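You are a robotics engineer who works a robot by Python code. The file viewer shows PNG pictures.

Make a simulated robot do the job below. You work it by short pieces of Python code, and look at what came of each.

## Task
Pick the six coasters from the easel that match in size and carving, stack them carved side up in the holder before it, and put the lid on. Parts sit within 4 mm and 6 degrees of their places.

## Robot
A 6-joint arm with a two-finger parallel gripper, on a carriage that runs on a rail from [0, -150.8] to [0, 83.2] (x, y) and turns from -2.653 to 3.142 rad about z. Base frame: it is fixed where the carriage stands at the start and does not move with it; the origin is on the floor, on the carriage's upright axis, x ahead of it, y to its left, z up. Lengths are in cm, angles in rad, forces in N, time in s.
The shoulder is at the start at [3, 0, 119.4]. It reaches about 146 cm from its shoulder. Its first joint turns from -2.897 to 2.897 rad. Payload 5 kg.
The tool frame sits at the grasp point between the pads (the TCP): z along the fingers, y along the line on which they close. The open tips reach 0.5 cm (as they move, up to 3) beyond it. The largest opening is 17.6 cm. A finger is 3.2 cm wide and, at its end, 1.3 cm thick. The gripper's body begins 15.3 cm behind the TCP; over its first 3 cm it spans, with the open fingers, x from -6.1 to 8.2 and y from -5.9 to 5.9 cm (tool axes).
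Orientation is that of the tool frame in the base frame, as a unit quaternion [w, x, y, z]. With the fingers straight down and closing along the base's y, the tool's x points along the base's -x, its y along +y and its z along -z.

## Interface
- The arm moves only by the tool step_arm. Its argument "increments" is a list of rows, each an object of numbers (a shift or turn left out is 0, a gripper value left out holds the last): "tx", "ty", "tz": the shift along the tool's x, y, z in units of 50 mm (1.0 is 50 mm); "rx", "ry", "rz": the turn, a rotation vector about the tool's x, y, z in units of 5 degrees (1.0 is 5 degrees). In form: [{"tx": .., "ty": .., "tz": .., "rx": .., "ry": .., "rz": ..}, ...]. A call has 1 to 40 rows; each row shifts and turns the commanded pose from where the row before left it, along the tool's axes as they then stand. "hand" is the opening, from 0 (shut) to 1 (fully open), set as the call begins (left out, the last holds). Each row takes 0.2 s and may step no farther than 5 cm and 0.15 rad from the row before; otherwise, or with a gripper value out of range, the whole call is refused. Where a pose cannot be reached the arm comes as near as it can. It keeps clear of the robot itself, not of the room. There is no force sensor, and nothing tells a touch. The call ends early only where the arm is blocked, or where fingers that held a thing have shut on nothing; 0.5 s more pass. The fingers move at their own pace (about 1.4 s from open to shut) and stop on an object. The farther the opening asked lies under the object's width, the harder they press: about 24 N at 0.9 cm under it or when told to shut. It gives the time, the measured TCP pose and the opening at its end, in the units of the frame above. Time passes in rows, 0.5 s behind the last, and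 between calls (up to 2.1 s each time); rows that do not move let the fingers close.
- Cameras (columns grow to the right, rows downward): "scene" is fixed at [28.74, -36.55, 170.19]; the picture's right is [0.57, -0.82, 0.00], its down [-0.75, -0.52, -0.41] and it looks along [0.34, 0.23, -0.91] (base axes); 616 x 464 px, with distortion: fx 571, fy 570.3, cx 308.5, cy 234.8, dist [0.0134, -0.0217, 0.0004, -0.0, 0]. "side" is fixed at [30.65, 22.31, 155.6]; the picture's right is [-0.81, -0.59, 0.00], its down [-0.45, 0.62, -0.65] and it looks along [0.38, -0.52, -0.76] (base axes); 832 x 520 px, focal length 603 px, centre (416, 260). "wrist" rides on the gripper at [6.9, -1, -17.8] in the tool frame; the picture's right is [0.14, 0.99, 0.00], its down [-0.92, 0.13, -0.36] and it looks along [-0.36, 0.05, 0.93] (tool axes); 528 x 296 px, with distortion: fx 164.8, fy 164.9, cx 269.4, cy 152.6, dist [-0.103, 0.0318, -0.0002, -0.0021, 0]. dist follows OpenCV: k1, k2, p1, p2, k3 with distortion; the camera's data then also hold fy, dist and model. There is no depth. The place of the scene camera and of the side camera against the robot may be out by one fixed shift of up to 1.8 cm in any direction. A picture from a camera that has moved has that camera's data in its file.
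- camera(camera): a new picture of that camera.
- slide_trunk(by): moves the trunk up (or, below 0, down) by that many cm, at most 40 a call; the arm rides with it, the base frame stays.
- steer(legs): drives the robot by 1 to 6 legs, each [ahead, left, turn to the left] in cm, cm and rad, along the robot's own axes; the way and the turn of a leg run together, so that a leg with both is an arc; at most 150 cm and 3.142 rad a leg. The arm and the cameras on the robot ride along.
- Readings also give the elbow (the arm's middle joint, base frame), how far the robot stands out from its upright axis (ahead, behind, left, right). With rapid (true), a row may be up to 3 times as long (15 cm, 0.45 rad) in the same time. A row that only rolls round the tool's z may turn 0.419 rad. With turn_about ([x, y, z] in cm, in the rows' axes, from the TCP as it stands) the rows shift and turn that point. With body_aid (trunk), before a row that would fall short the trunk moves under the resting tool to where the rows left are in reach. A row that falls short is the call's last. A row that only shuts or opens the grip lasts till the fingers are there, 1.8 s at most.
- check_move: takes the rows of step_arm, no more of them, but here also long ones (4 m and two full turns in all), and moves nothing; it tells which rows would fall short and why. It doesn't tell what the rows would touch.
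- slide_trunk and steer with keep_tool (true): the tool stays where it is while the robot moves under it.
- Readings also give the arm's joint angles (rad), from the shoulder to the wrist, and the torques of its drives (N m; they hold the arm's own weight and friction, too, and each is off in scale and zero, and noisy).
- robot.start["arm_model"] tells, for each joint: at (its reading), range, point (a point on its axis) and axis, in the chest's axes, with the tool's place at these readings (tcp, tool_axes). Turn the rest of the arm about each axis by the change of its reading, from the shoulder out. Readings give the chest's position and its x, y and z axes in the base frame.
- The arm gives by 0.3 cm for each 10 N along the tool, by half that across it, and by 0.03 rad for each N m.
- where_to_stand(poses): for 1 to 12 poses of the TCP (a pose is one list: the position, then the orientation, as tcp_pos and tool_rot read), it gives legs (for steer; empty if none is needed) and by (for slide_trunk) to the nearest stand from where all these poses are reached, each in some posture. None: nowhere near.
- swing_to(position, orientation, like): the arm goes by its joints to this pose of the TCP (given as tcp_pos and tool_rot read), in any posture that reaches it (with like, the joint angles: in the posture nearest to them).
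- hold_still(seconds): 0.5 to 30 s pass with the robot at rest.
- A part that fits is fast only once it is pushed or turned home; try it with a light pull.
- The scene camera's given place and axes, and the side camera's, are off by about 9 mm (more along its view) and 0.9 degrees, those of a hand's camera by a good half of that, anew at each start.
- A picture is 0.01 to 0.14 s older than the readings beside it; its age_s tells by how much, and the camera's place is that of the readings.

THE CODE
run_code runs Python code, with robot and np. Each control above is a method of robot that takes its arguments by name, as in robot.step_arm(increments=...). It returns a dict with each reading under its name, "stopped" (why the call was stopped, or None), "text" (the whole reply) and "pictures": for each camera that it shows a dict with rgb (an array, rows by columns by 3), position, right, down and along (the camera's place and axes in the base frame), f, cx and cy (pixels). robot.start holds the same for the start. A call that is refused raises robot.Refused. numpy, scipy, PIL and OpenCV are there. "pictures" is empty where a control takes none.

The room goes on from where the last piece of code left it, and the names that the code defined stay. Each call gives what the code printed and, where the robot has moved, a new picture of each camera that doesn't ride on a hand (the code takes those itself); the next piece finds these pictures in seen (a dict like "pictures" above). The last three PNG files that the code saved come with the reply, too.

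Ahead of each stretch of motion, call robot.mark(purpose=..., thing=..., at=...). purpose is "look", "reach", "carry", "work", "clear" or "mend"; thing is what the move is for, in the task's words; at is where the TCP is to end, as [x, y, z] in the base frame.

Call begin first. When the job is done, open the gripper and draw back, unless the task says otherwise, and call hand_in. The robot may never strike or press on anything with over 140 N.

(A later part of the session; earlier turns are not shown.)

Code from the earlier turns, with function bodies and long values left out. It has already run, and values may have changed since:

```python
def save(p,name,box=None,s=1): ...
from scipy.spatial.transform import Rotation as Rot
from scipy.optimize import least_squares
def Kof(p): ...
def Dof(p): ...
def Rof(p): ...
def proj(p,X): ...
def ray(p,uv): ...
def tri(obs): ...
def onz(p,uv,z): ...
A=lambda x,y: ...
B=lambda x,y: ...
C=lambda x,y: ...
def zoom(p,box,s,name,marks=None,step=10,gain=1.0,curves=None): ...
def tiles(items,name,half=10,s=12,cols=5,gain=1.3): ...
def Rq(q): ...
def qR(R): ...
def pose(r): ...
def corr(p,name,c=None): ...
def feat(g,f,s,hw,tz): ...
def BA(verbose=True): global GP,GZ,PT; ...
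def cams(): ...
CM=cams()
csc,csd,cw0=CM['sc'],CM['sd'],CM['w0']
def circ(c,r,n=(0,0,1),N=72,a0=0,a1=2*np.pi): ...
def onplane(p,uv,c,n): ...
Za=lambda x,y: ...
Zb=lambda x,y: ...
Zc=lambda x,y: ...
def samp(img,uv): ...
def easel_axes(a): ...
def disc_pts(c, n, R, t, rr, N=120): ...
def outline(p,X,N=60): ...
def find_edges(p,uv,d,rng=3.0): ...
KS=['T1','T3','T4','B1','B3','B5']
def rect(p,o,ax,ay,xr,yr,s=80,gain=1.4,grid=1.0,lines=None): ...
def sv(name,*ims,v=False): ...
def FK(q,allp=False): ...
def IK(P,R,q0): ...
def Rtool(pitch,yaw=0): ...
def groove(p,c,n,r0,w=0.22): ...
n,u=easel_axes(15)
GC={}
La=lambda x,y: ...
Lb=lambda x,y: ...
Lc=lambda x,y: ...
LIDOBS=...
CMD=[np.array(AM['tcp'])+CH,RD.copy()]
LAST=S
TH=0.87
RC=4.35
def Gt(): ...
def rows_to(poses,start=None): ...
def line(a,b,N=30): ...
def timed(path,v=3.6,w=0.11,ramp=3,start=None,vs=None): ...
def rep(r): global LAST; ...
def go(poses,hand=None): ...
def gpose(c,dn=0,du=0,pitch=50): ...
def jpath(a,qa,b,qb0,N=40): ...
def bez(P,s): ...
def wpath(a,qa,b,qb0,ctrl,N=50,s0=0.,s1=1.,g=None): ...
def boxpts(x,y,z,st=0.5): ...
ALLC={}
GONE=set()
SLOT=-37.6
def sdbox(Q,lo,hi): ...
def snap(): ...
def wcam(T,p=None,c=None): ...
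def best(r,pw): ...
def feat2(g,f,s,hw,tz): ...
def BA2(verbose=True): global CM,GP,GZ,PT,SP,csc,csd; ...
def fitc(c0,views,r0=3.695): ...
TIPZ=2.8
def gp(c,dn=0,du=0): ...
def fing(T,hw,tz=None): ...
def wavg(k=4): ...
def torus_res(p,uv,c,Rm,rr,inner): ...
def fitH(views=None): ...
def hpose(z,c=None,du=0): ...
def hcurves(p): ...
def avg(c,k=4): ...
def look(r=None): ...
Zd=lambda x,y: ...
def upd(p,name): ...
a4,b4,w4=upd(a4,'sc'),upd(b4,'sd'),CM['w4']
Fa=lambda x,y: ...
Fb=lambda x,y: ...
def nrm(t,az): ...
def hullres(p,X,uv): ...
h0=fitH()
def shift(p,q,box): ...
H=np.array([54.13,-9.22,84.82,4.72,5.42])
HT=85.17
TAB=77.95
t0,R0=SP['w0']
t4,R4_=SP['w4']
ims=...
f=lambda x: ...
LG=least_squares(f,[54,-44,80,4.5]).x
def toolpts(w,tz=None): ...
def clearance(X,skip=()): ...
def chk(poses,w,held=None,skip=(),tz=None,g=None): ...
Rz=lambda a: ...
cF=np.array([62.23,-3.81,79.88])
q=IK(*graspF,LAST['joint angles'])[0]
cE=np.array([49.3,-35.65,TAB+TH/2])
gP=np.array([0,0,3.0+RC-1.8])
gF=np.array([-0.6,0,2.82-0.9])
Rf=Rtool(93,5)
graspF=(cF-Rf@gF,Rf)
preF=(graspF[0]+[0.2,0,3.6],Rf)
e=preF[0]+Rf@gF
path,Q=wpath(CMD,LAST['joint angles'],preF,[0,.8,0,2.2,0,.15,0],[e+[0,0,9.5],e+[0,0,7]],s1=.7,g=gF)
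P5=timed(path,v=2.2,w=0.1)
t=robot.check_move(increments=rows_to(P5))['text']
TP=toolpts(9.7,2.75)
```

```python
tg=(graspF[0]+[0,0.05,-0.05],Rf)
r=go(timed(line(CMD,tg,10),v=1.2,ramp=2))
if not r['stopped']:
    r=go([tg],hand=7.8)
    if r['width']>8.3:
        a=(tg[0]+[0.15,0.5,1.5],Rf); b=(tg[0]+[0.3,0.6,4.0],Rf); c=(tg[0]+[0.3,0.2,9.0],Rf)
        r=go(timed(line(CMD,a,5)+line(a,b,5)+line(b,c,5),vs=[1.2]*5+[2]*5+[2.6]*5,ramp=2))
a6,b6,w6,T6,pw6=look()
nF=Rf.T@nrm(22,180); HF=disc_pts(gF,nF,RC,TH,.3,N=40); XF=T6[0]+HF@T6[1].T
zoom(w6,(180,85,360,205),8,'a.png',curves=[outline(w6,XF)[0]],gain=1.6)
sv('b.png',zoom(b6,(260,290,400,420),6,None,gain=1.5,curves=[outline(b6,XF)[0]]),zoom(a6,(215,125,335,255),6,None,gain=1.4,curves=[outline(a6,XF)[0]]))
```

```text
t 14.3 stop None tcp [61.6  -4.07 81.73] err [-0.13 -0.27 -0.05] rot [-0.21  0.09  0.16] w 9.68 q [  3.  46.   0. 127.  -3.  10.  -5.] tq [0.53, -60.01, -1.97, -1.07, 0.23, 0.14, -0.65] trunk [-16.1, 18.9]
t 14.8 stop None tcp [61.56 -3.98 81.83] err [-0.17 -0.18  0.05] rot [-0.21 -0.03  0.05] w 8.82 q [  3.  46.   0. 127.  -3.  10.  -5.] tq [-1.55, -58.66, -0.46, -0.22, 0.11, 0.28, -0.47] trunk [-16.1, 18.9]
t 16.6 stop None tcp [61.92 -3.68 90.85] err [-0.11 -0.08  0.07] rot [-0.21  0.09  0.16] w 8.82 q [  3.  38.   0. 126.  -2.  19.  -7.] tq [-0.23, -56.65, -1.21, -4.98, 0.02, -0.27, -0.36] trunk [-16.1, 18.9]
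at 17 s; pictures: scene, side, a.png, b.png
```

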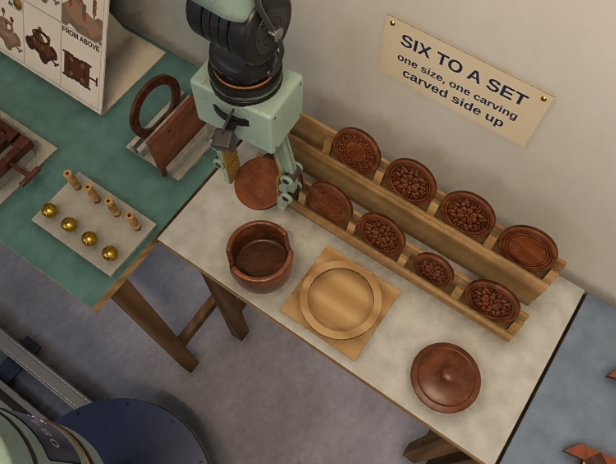

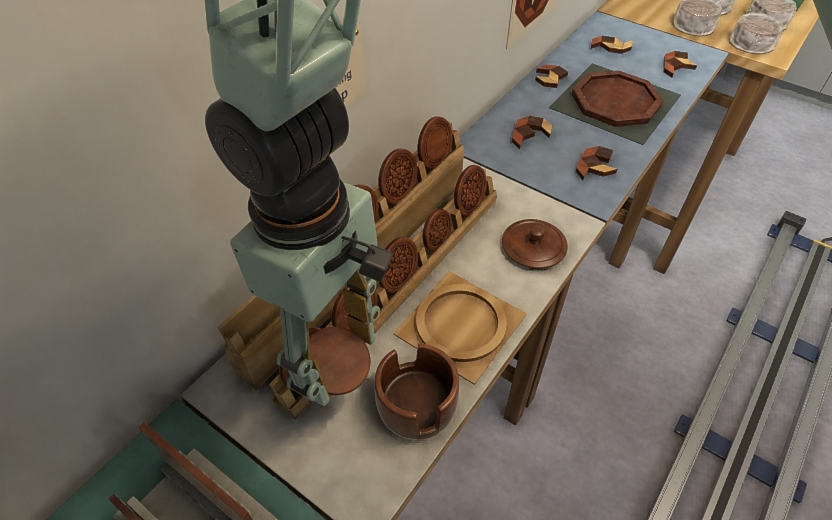

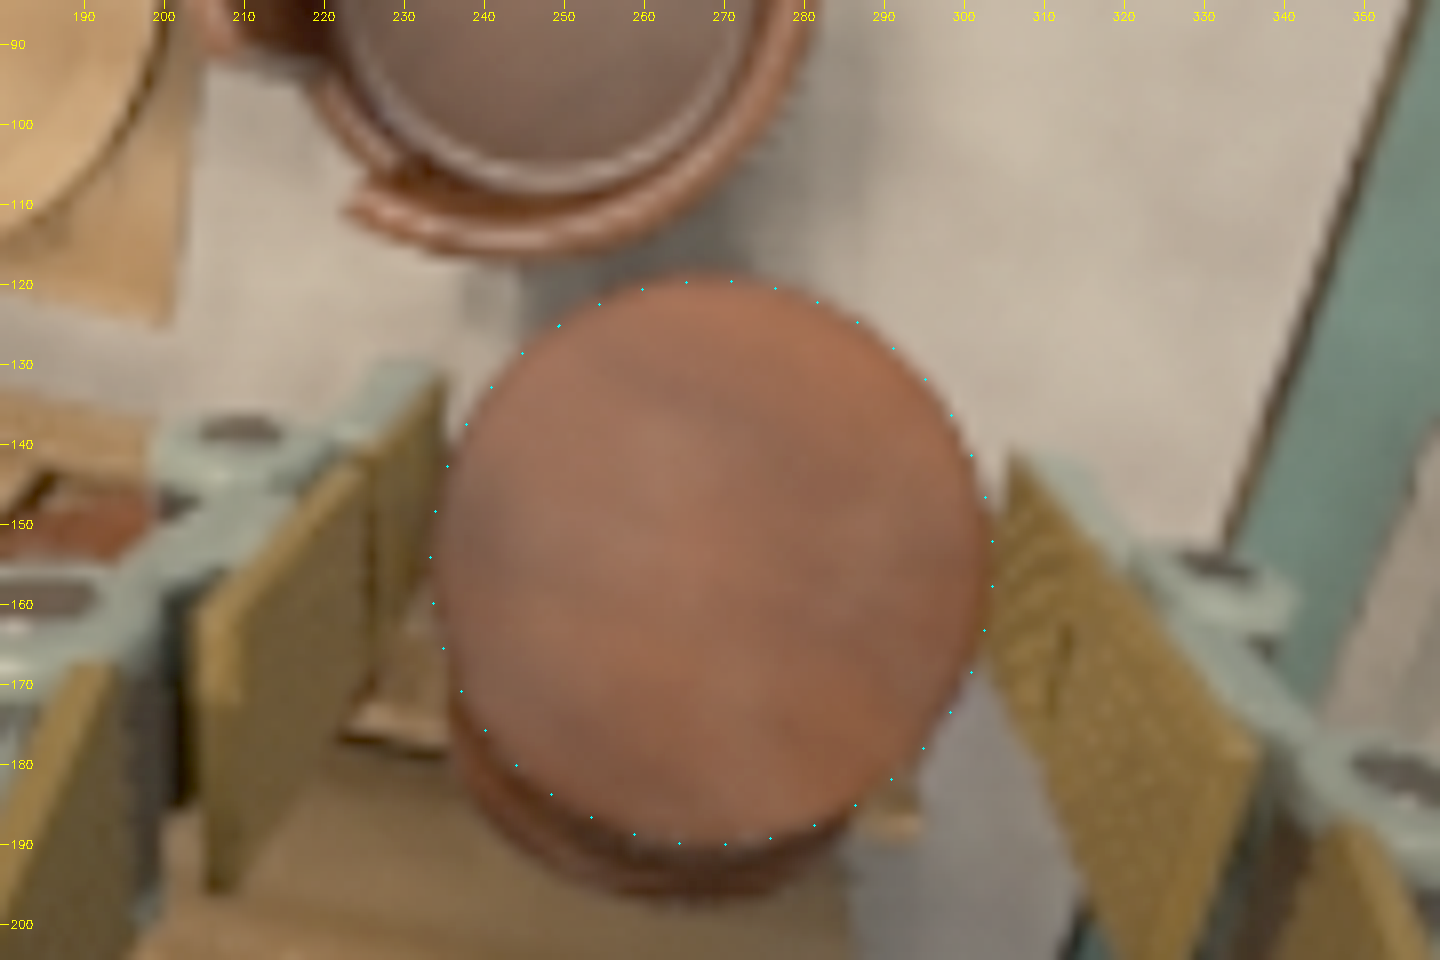

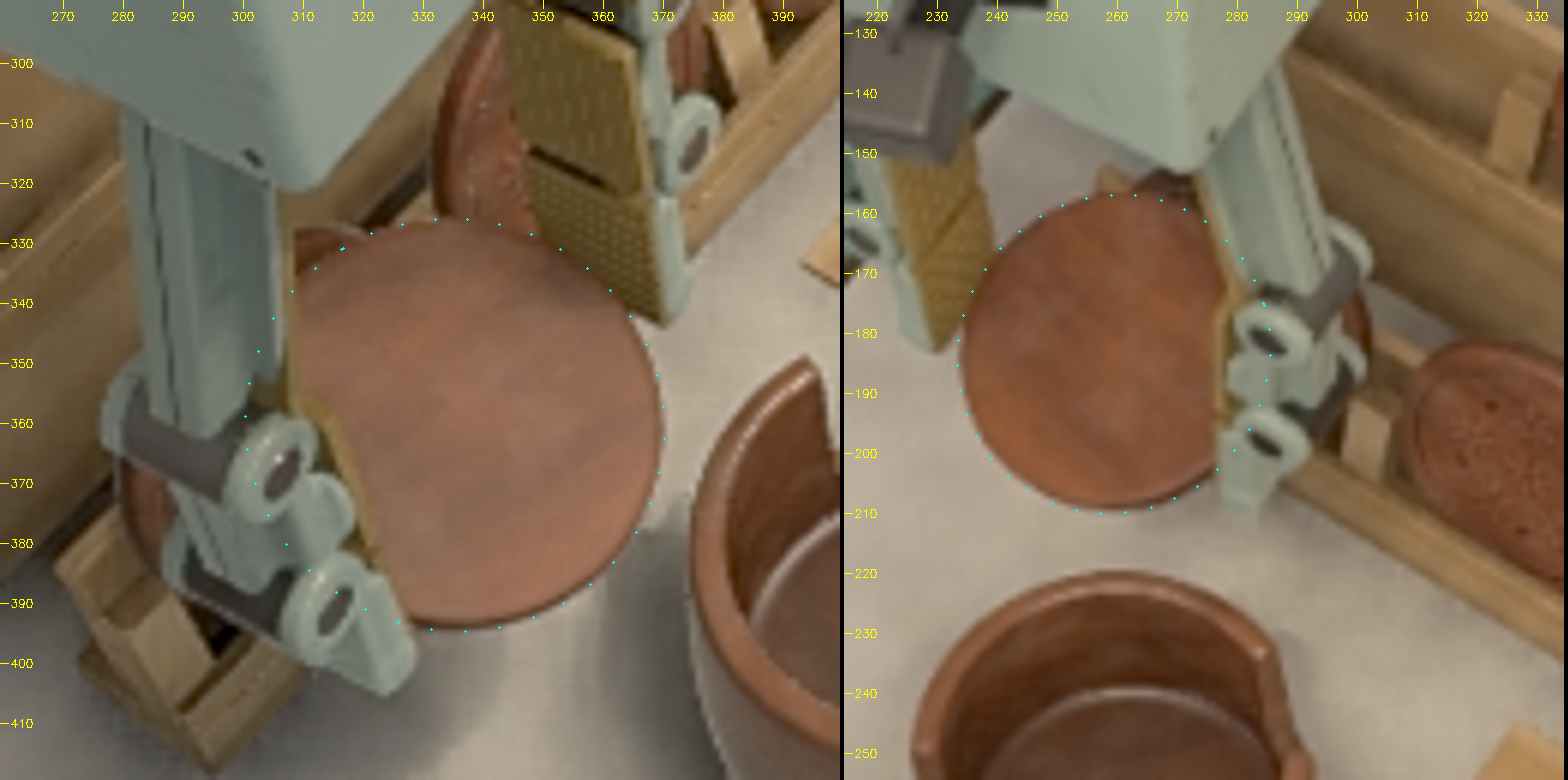

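```python
# orientation that levels the coaster, closing axis along x
R=Rtool(115,-90); v=R@nF; R_E=Rot.from_rotvec(np.cross(v,[0,0,1.])).as_matrix()@R; print((R_E@nF).round(3))
cE=np.array([49.2,-35.65,TAB+TH/2])
abE=(cE+[0,0,2.4]-R_E@gF,R_E)
s_=CMD[0]+CMD[1]@gF; e=abE[0]+R_E@gF
path,Q=wpath(CMD,LAST['joint angles'],abE,np.radians([47,51,0,117,30,34,15]),[s_+[0,-16,2.5],e+[3,1,6]],s0=.08,s1=.95,g=gF)
P7=timed(path,v=3.0,w=0.12); chk(P7,8.8,HF,g=gF)
TP=toolpts(8.8)
t=robot.check_move(increments=rows_to(P7))['text'];print(t)
if 'every row' in t and min(clearance(P+np.vstack([TP,HF])@R.T)[0] for P,R in P7)>0.4:
    robot.mark(purpose='mend',thing='fallen coaster: lay it over the table edge to turn it over',at=list(map(float,abE[0]-[0,0,1.6])))
    r=go(P7); a7,b7,w7,T7,pw7=look(); XF=T7[0]+HF@T7[1].T
    edge=[[47.5,y,TAB] for y in np.arange(-50,-20,1.)]
    zoom(w7,(180,85,360,215),8,'a.png',curves=[outline(w7,XF)[0],proj(w7,edge),proj(w7,circ(LG[:3],4.53))],marks=proj(w7,[PT['pNR']]),gain=1.5)
    sv('b.png',zoom(b7,(470,210,610,340),6,None,gain=1.5,curves=[outline(b7,XF)[0]]),zoom(a7,(320,320,440,450),6,None,gain=1.4,curves=[outline(a7,XF)[0]]))
```

```text
[ 0. -0.  1.]
[62.5 -4.2 88.9] (3.25, 'holder') (2.07, 'holder')
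[62.5 -5.9 89.1] (3.41, 'holder') (2.05, 'holder')
[62.2 -8.5 89.4] (4.05, 'holder') (2.29, 'holder')
[ 61.8 -11.3  89.5] (3.89, 'holder') (2.52, 'holder')
[ 61.2 -14.1  89.5] (3.81, 'holder') (2.52, 'holder')
[ 60.4 -16.7  89.4] (3.87, 'holder') (2.61, 'holder')
[ 59.6 -19.3  89.1] (4.46, 'holder') (3.25, 'holder')
[ 58.6 -21.7  88.8] (4.9, 'holder') (4.44, 'holder')
[ 57.6 -24.   88.3] (5.99, 'holder') (5.97, 'holder')
[ 56.5 -26.2  87.7] (6.97, 'B3') (7.08, 'plate')
[ 55.4 -28.2  87. ] (6.65, 'plate') (6.52, 'plate')
[ 54.2 -30.1  86.3] (6.33, 'plate') (5.87, 'plate')
[ 53.1 -31.7  85.4] (5.42, 'plate') (5.15, 'plate')
[ 52.  -33.2  84.4] (4.77, 'plate') (4.39, 'plate')
[ 51.  -34.3  83.3] (4.02, 'table') (3.11, 'lid')
[ 50.1 -35.1  82.3] (3.35, 'table') (1.84, 'lid')
[ 49.5 -35.5  81.4] (2.37, 'table') (0.92, 'lid')
[ 49.2 -35.6  80.8] (1.76, 'table') (0.56, 'lid')
every row is in reach
t 20.8 stop None tcp [ 49.15 -36.03  82.8 ] err [ 0.02 -0.11  0.02] rot [-0.35  0.07  0.26] w 8.82 q [ 48.  50.   0. 117.  32.  35.  12.] tq [-0.36, -63.22, -0.83, -3.3, 0.55, 1.62, -0.48] trunk [-16.1, 18.9]
at 21 s; pictures: scene, side, a.png, b.png
```

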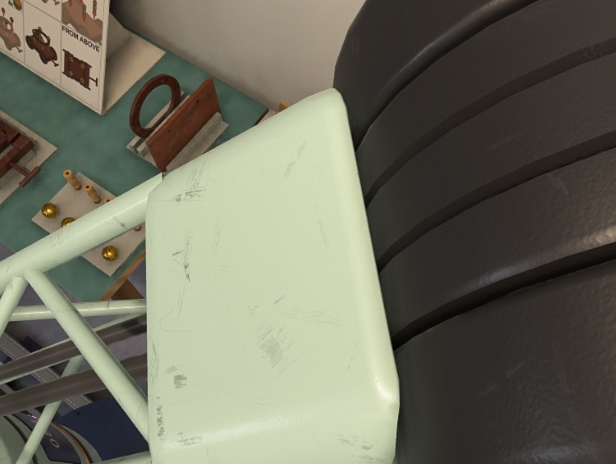

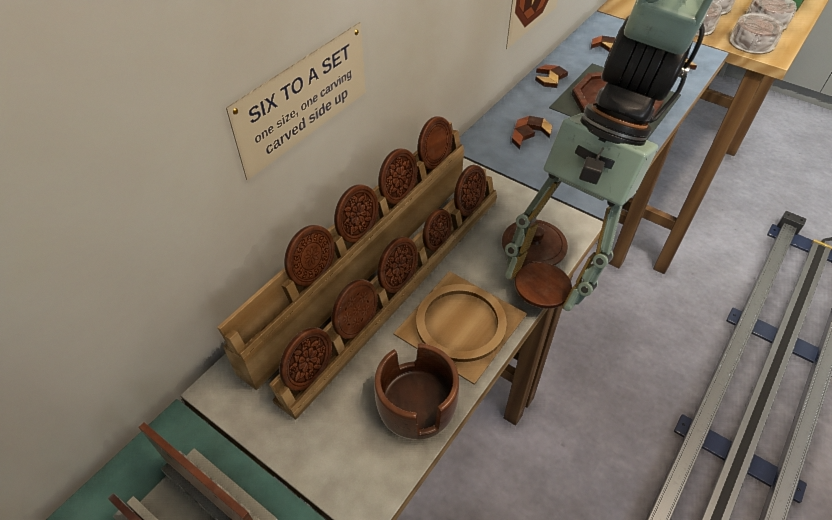

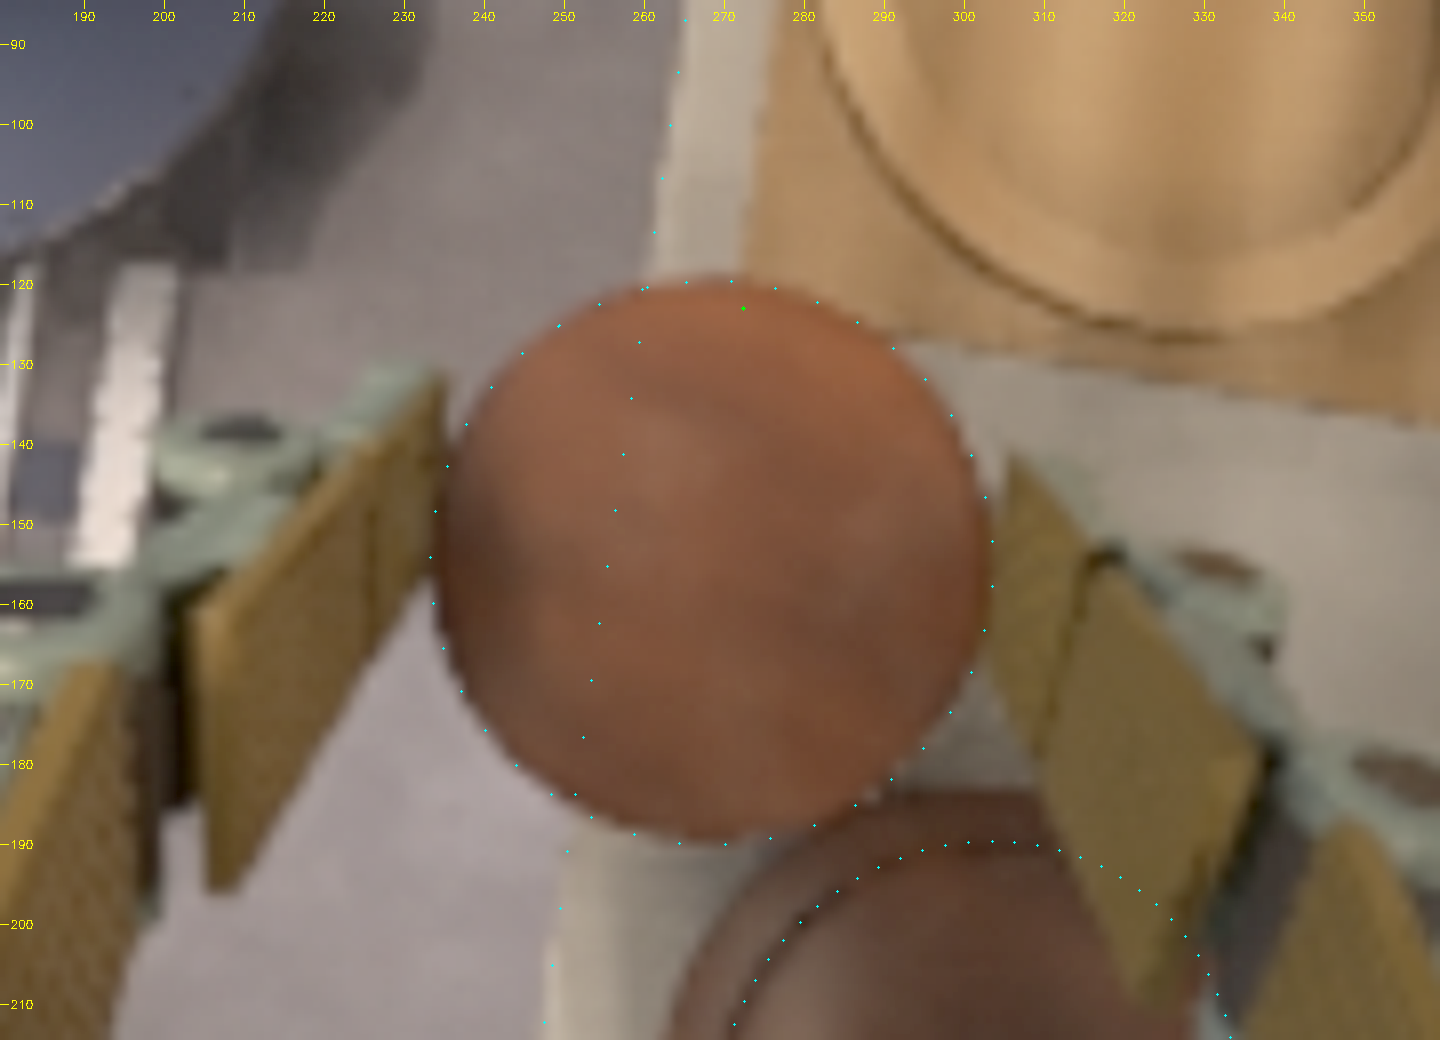

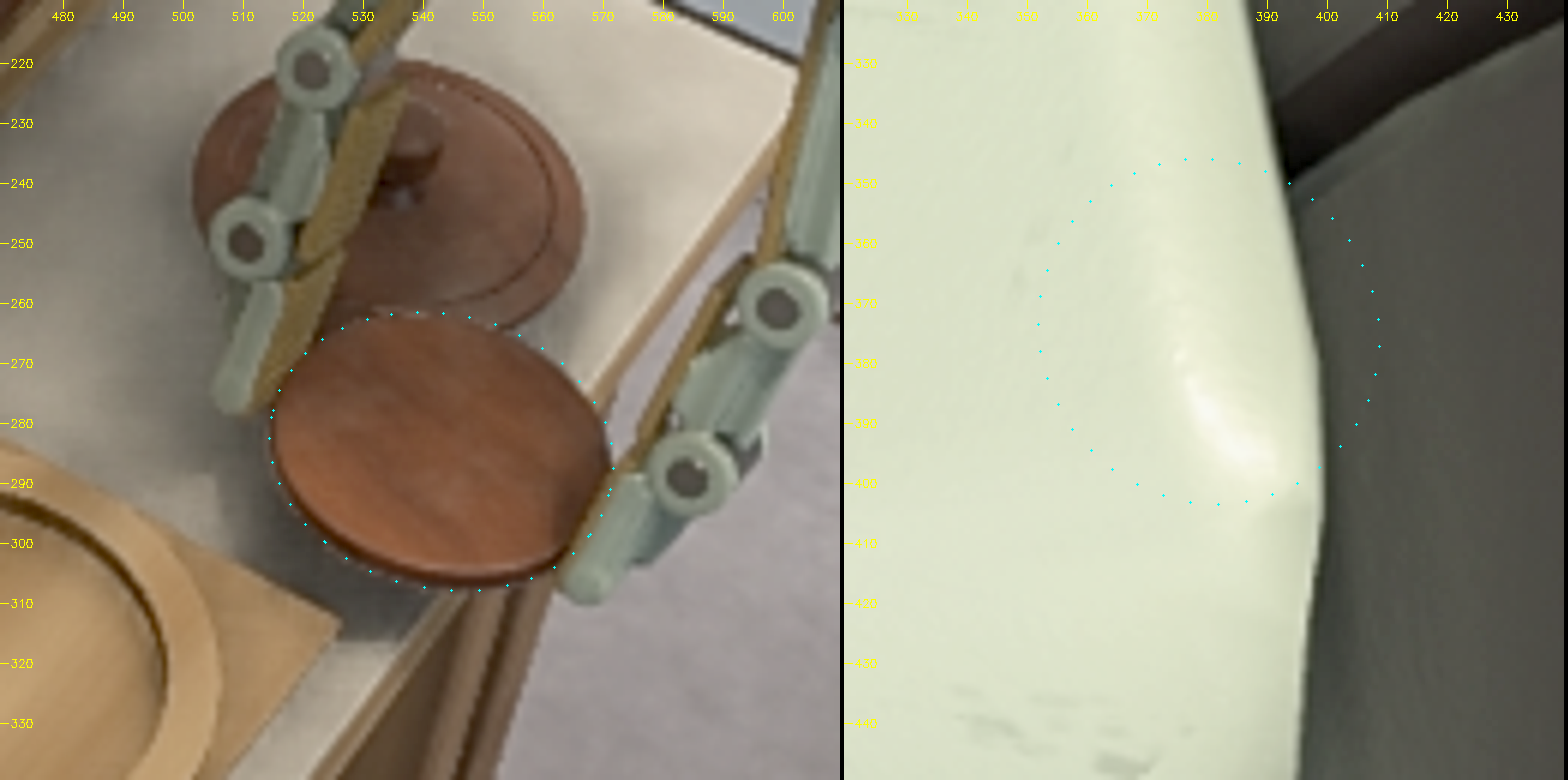

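```python
R2_=Rot.from_euler('y',-4.5,degrees=True).as_matrix()@R_E
dn=(cE+[0.05,0.05,0.42]-R2_@gF,R2_); chk([dn],8.8,HF,g=gF)
r=go(timed(line(CMD,dn,8),v=0.8,w=.05,ramp=2))
upE=(dn[0]+[-0.3,-0.3,3.6],R2_)
r=go([dn,dn]+timed(line(dn,upE,8),v=1.8,ramp=2),hand=10.2)
a8,b8,w8,T8,pw8=look(); XF=disc_pts(cE,np.array([0,0,1.]),RC,TH,.3)
zoom(w8,(180,85,360,215),8,'a.png',curves=[outline(w8,XF)[0],proj(w8,edge)],gain=1.5)
zoom(b8,(470,210,610,340),8,'b.png',gain=1.5,curves=[outline(b8,XF)[0]])
```

```text
[ 49.2 -35.6  78.8] (0.13, 'table') (0.24, 'plate')
t 22.2 stop None tcp [ 49.07 -35.98  80.94] err [ 0.04 -0.11  0.15] rot [-0.18  0.4   0.33] w 8.82 q [ 49.  51.   0. 119.  40.  32.   1.] tq [0.65, -63.94, -0.25, -2.77, 0.27, 1.25, -0.21] trunk [-16.1, 18.9]
t 24.3 stop None tcp [ 48.66 -36.19  84.42] err [-0.07 -0.02  0.03] rot [-0.07  0.02  0.17] w 10.21 q [ 50.  48.   0. 120.  38.  34.   3.] tq [-1.0, -62.18, -0.44, -1.8, 0.51, 1.3, 0.1] trunk [-16.1, 18.9]
at 24 s; pictures: scene, side, a.png, b.png
```

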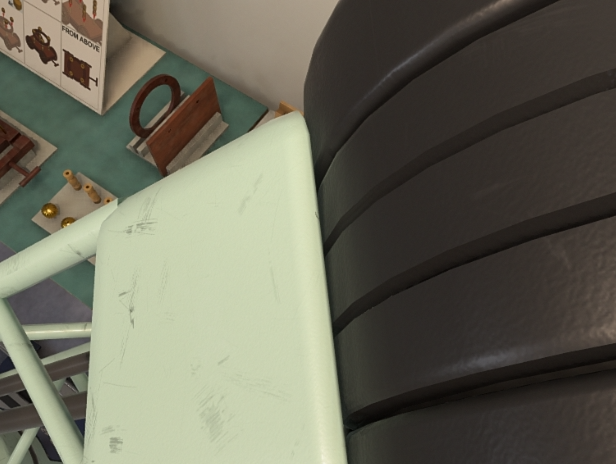

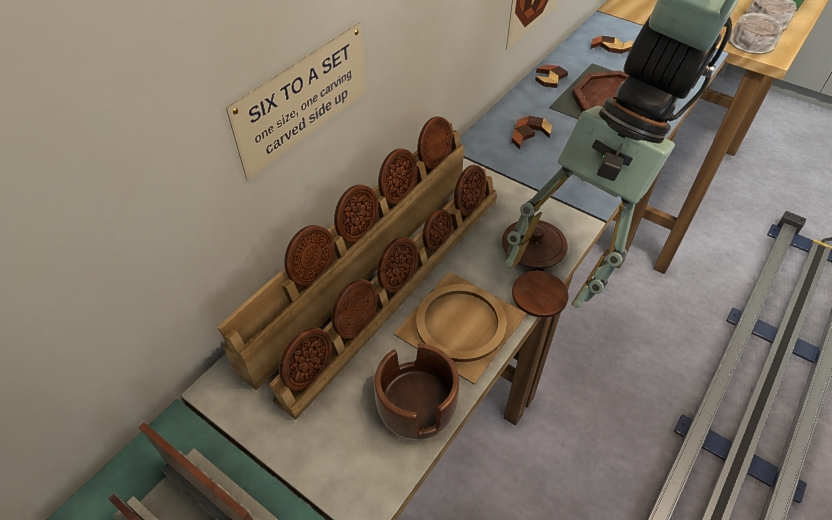

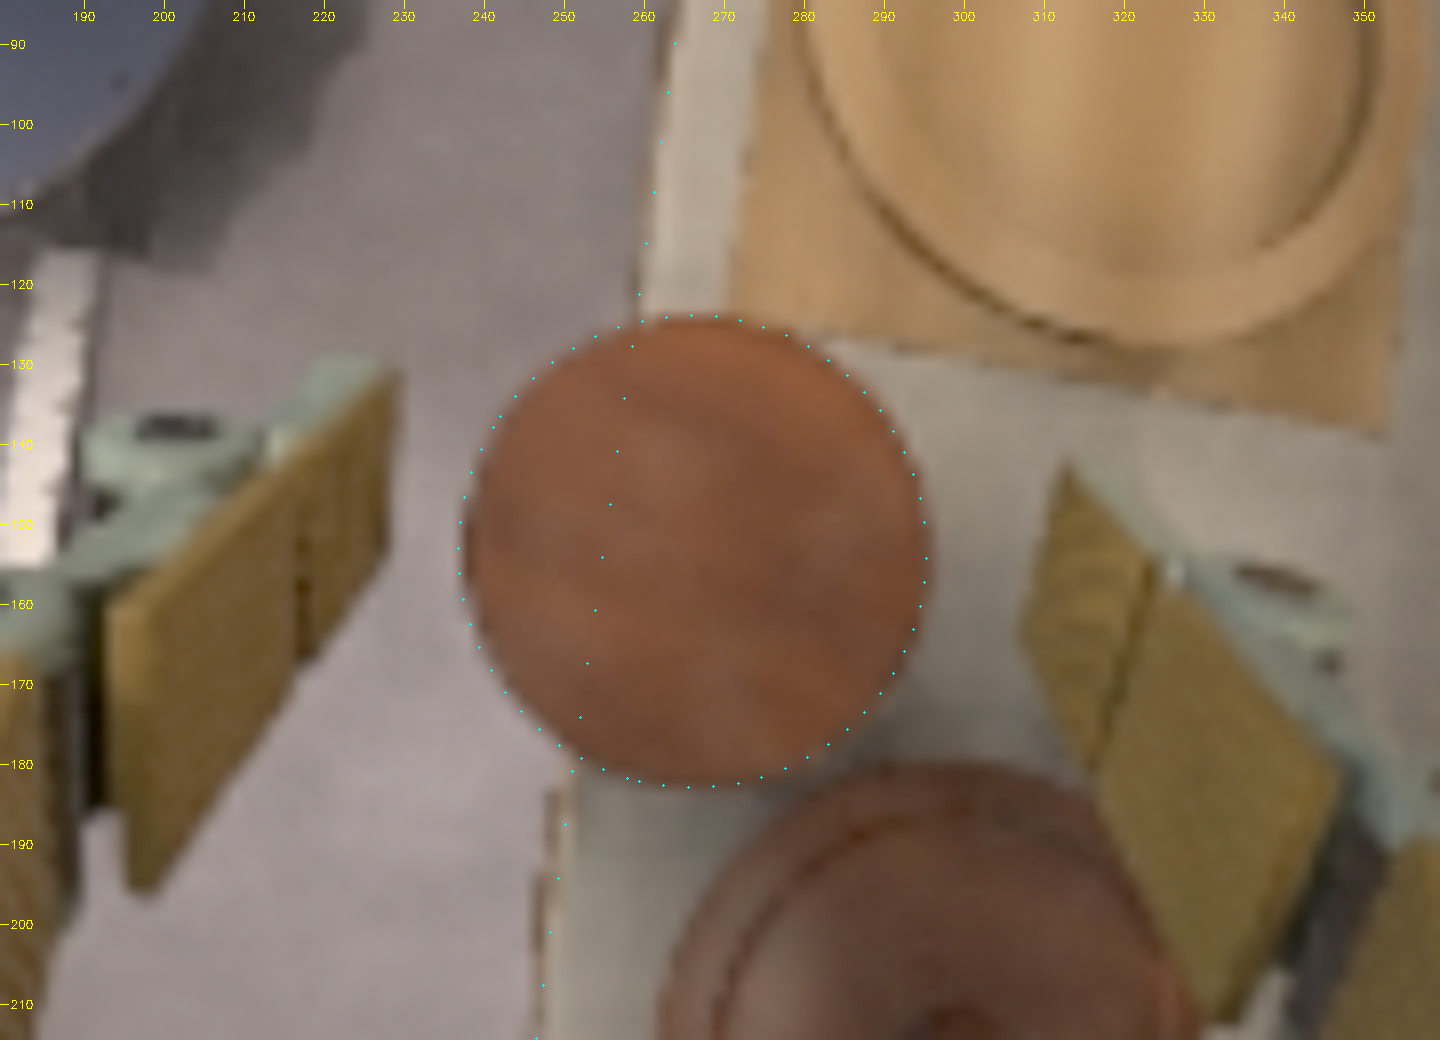

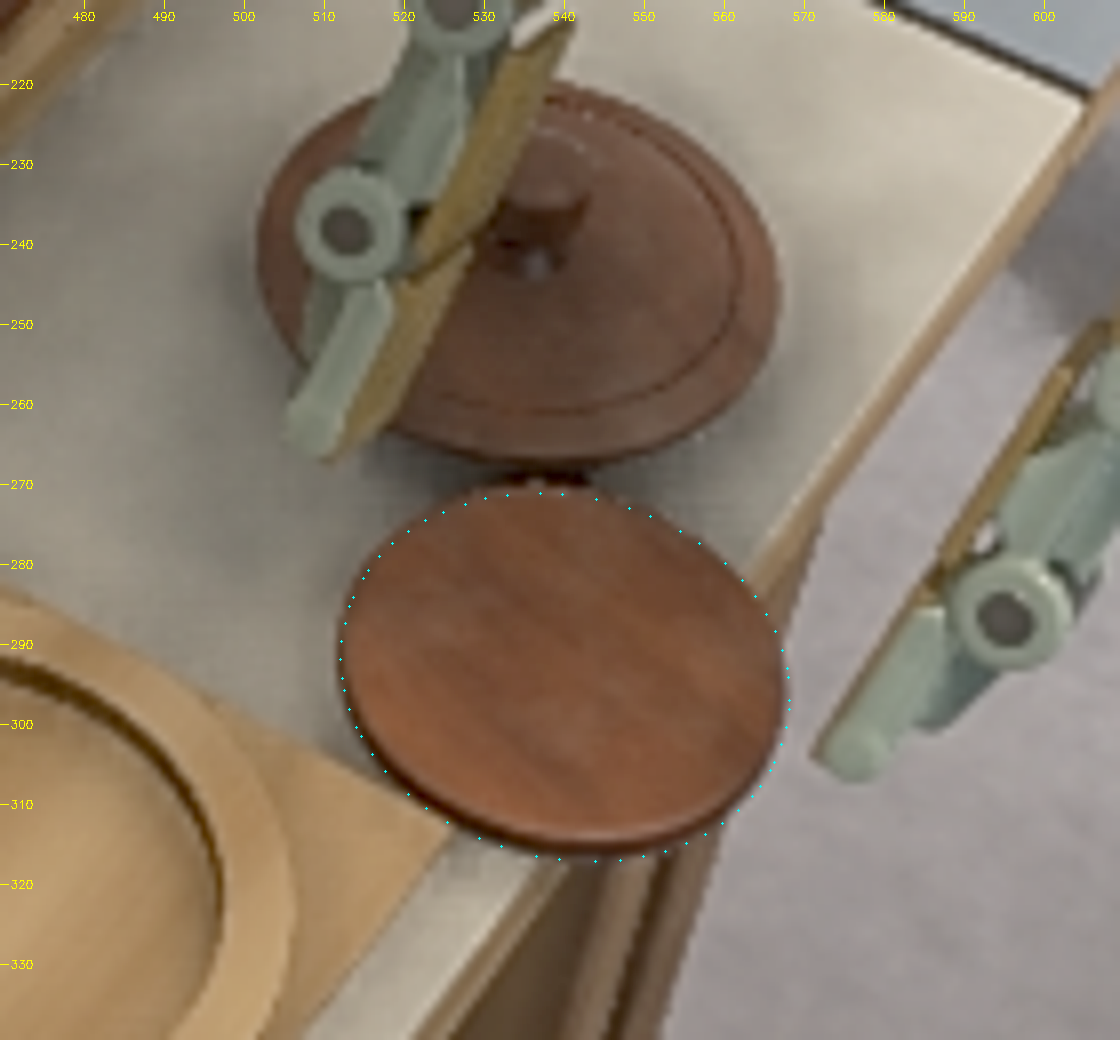

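```python
cE=np.array([49.28,-35.6,78.42]); OV=1.55
gP=np.array([0,0,3.0+RC-OV]); gT=np.array([0,0,3.0])
R_P=Rtool(0,3)@Rz(-90); pinch=(cE-R_P@gP,R_P); preP=(pinch[0]-R_P[:,2]*3.2,R_P)
s_=CMD[0]+CMD[1]@gT; e=preP[0]+R_P@gT
path,Q=wpath(CMD,LAST['joint angles'],preP,np.radians([78,89,0,134,99,98,48]),[s_+[-4,0,2.5],e+[-2.5,0,1.5]],g=gT)
P9=timed(path,v=2.5,w=0.085)
TP=toolpts(2.8,3.0)
for P,R in P9:
    X=P+TP@R.T; print((P+R@gT).round(1),clearance(X),sdbox(np.c_[np.hypot(*(X[:,:2]-cE[:2]).T),X[:,2]],(-9,TAB),(RC,TAB+TH)).min().round(1),(P-33.3*R[:,2]).round(0))
t=robot.check_move(increments=rows_to(P9))['text'];print(t)
if 'every row' in t and min(clearance(P+TP@R.T)[0] for P,R in P9)>1:
    robot.mark(purpose='mend',thing='fallen coaster: pinch its overhang to turn it carved side up',at=list(map(float,pinch[0])))
    r=go(P9,hand=2.8); a9,b9,w9,T9,pw9=look(); XF=disc_pts(cE,np.array([0,0,1.]),RC,TH,.2)
    zoom(w9,(200,90,340,200),9,'a.png',curves=[outline(w9,XF)[0],proj(w9,edge)],gain=1.6)
    zoom(b9,(490,240,650,360),8,'b.png',gain=1.5,marks=proj(b9,fing(T9,1.45,3.0)))
```

```text
[ 48.9 -34.9  81.7] (2.93, 'table') 1.9 [ 45. -50. 114.]
[ 48.7 -34.9  81.9] (3.06, 'table') 2.0 [ 44. -51. 114.]
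[ 48.4 -34.9  82. ] (3.25, 'table') 2.2 [ 43. -52. 114.]
[ 48.  -34.9  82.2] (3.43, 'lid') 2.3 [ 42. -53. 113.]
[ 47.7 -34.9  82.3] (3.52, 'table') 2.4 [ 41. -54. 112.]
[ 47.3 -35.   82.4] (3.52, 'table') 2.5 [ 39. -55. 112.]
[ 47.  -35.   82.4] (3.48, 'table') 2.6 [ 38. -56. 111.]
[ 46.6 -35.   82.4] (3.39, 'table') 2.5 [ 36. -56. 110.]
[ 46.3 -35.   82.4] (3.26, 'table') 2.4 [ 35. -57. 109.]
[ 46.  -35.1  82.4] (3.12, 'table') 2.2 [ 33. -58. 108.]
[ 45.7 -35.1  82.4] (3.0, 'table') 2.1 [ 32. -58. 107.]
[ 45.4 -35.1  82.3] (2.95, 'table') 1.9 [ 30. -58. 106.]
[ 45.1 -35.2  82.3] (2.96, 'table') 1.7 [ 29. -59. 105.]
[ 44.9 -35.2  82.2] (3.02, 'table') 1.4 [ 27. -59. 103.]
[ 44.6 -35.3  82.1] (3.14, 'table') 1.2 [ 25. -59. 102.]
[ 44.4 -35.3  81.9] (3.29, 'table') 1.1 [ 24. -59. 101.]
[ 44.1 -35.3  81.8] (3.43, 'table') 1.0 [ 22. -59.  99.]
[ 43.9 -35.4  81.7] (3.53, 'table') 1.1 [ 21. -58.  98.]
[ 43.7 -35.4  81.5] (3.62, 'table') 1.2 [ 19. -58.  96.]
[ 43.5 -35.5  81.4] (3.69, 'table') 1.3 [ 18. -57.  95.]
[ 43.3 -35.5  81.2] (3.74, 'table') 1.4 [ 17. -57.  94.]
[ 43.2 -35.5  81. ] (3.77, 'table') 1.4 [ 15. -56.  92.]
[ 43.  -35.6  80.9] (3.78, 'table') 1.5 [ 14. -55.  91.]
[ 42.9 -35.6  80.7] (3.82, 'table') 1.6 [ 13. -54.  89.]
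[ 42.8 -35.6  80.5] (3.88, 'table') 1.7 [ 12. -53.  88.]
[ 42.7 -35.7  80.3] (3.97, 'table') 1.8 [ 11. -52.  87.]
[ 42.6 -35.7  80.1] (4.08, 'table') 1.9 [ 10. -51.  86.]
[ 42.6 -35.8  79.9] (4.2, 'table') 2.0 [  9. -50.  84.]
[ 42.5 -35.8  79.7] (4.33, 'table') 2.1 [  9. -48.  83.]
[ 42.5 -35.8  79.5] (4.44, 'table') 2.2 [  8. -47.  82.]
[ 42.6 -35.8  79.3] (4.53, 'table') 2.2 [  8. -45.  81.]
[ 42.6 -35.9  79.1] (4.56, 'table') 2.2 [  7. -44.  81.]
[ 42.7 -35.9  78.9] (4.56, 'table') 2.2 [  7. -42.  80.]
[ 42.9 -35.9  78.7] (4.49, 'table') 2.1 [  7. -41.  79.]
[ 43.1 -35.9  78.6] (4.38, 'table') 2.0 [  7. -39.  79.]
[ 43.2 -35.9  78.5] (4.28, 'table') 1.9 [  7. -38.  79.]
[ 43.3 -35.9  78.4] (4.23, 'table') 1.9 [  7. -38.  78.]
every row is in reach
t 31.9 stop None tcp [ 40.19 -36.11  78.42] err [-0.1  -0.04  0.  ] rot [-0.    0.11  0.09] w 2.81 q [ 84.  88.   0. 132.  92.  92.  50.] tq [0.73, -58.93, -1.19, 15.45, -2.0, 2.56, -0.16] trunk [-16.1, 18.9]
at 32 s; pictures: scene, side, a.png, b.png
```

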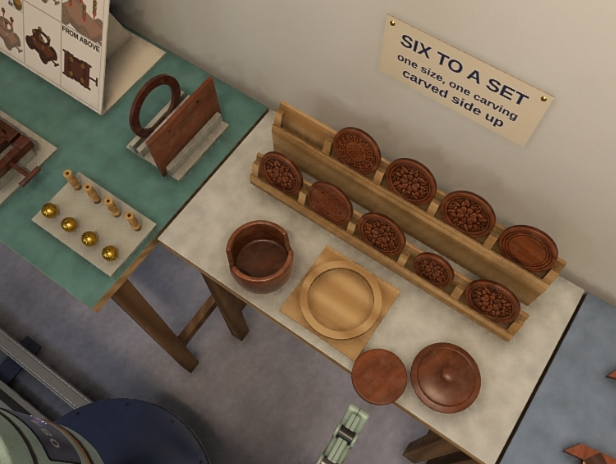

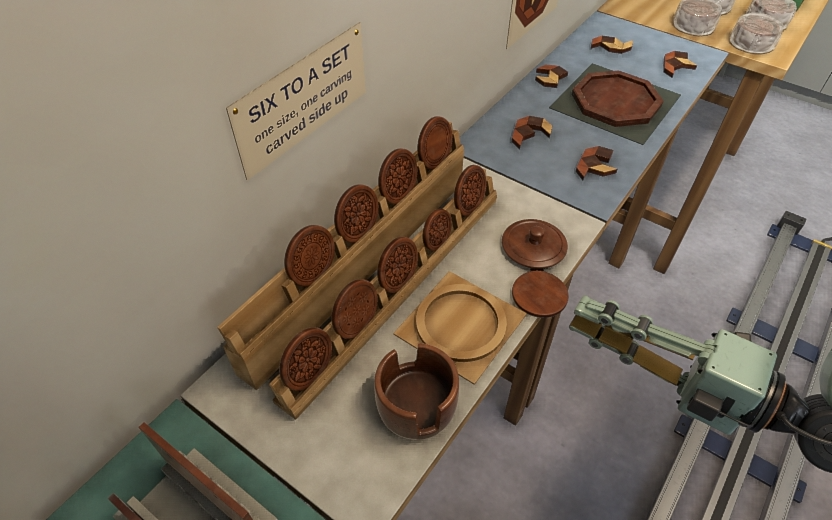

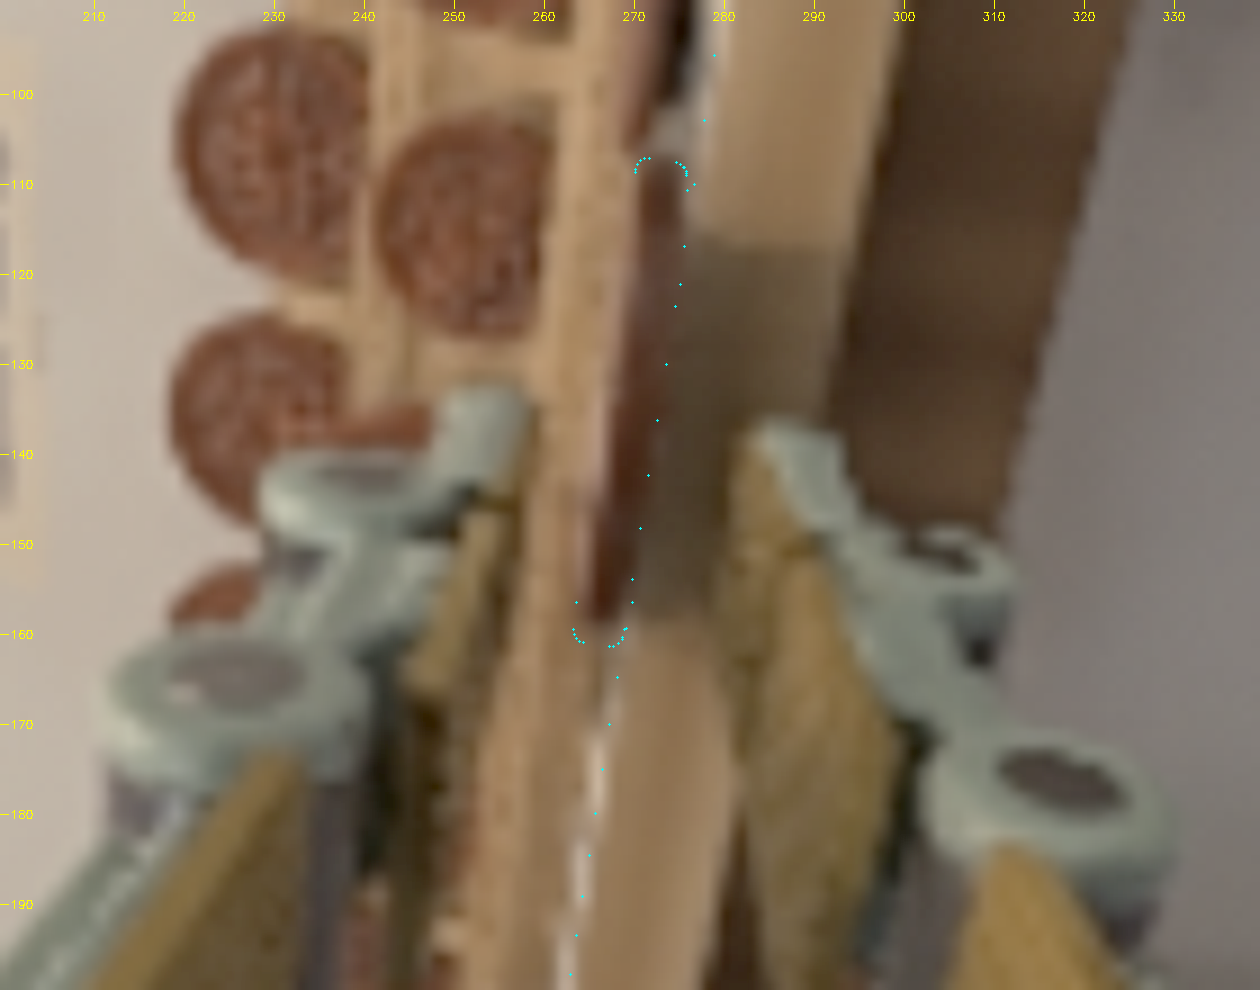

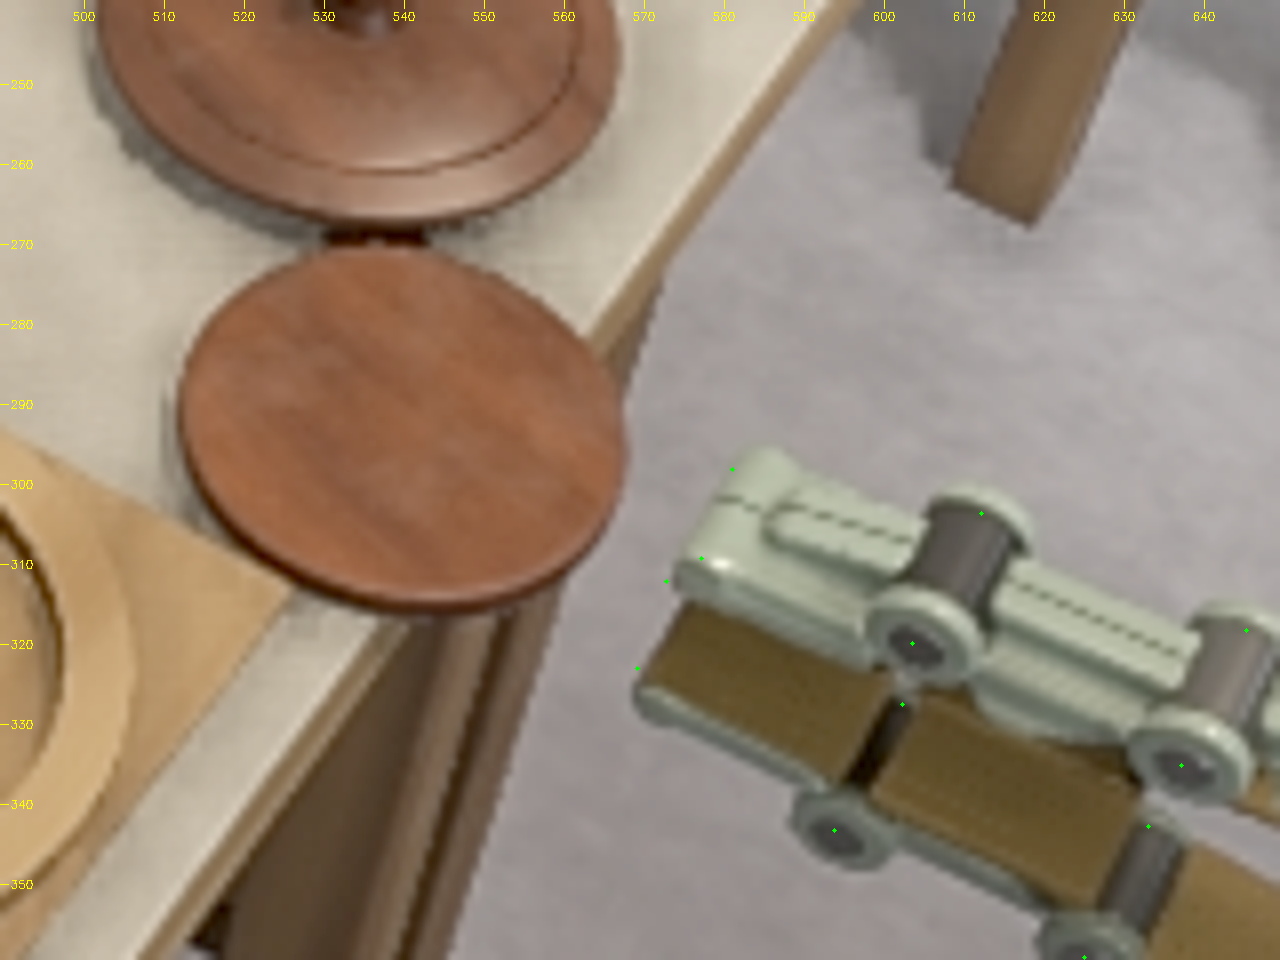

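```python
tg=(pinch[0]+[0.12,-0.08,0],R_P)
r=go(timed(line(CMD,tg,10),v=1.4,ramp=2))
r=go([tg],hand=0)
if r['width']>0.4:
    r=go(timed(line(CMD,(tg[0]+[-0.5,0.3,6],R_P),10),v=2.2,ramp=2))
a10,b10,w10,T10,pw10=look()
HP=disc_pts(gP,np.array([0,1.,1e-4]),RC,TH,.2,N=60) if False else None
def discT(c,nn,rr=.2,N=60,R=None,t=None):
    nn=np.array(nn,float);nn/=np.linalg.norm(nn); e1=np.cross(nn,[0.3,0.2,1] if abs(nn[2])<.9 else [1,0,0]);e1/=np.linalg.norm(e1)
    return np.array(c)+disc_pts(np.zeros(3),np.array([0,0,1.]),R or RC,t or TH,rr,N)@np.array([e1,np.cross(nn,e1),nn])
HP=discT(gP,[0,1,0]); XF=T10[0]+HP@T10[1].T
zoom(w10,(200,90,340,200),9,'a.png',curves=[outline(w10,XF)[0]],gain=1.6)
sv('b.png',zoom(b10,(500,230,610,330),7,None,gain=1.5,curves=[outline(b10,XF)[0]],marks=proj(b10,fing(T10,.45,2.95))),zoom(a10,(320,320,430,430),7,None,gain=1.4,curves=[outline(a10,XF)[0]],marks=proj(a10,fing(T10,.45,2.95))))
```

```text
t 33.2 stop None tcp [ 43.48 -36.15  78.37] err [-0.13 -0.17 -0.05] rot [-0.06  0.06  0.15] w 2.81 q [ 79.  87.   0. 132.  96.  95.  51.] tq [0.04, -59.81, -1.26, 12.63, -1.76, 2.74, -0.39] trunk [-16.1, 18.9]
t 33.9 stop None tcp [ 43.5  -36.14  78.38] err [-0.11 -0.16 -0.04] rot [0.05 0.17 0.15] w 0.88 q [ 79.  87.   0. 132.  96.  95.  51.] tq [1.8, -58.27, 0.24, 13.31, -1.95, 2.25, -0.08] trunk [-16.1, 18.9]
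t 35.4 stop None tcp [ 43.01 -35.76  84.43] err [-0.1  -0.08  0.01] rot [-0.06  0.17  0.27] w 0.88 q [ 80.  82.   0. 138.  96.  94.  50.] tq [-2.4, -58.32, -0.51, 14.0, -2.31, 2.48, -0.45] trunk [-16.1, 18.9]
at 35 s; pictures: scene, side, a.png, b.png
```

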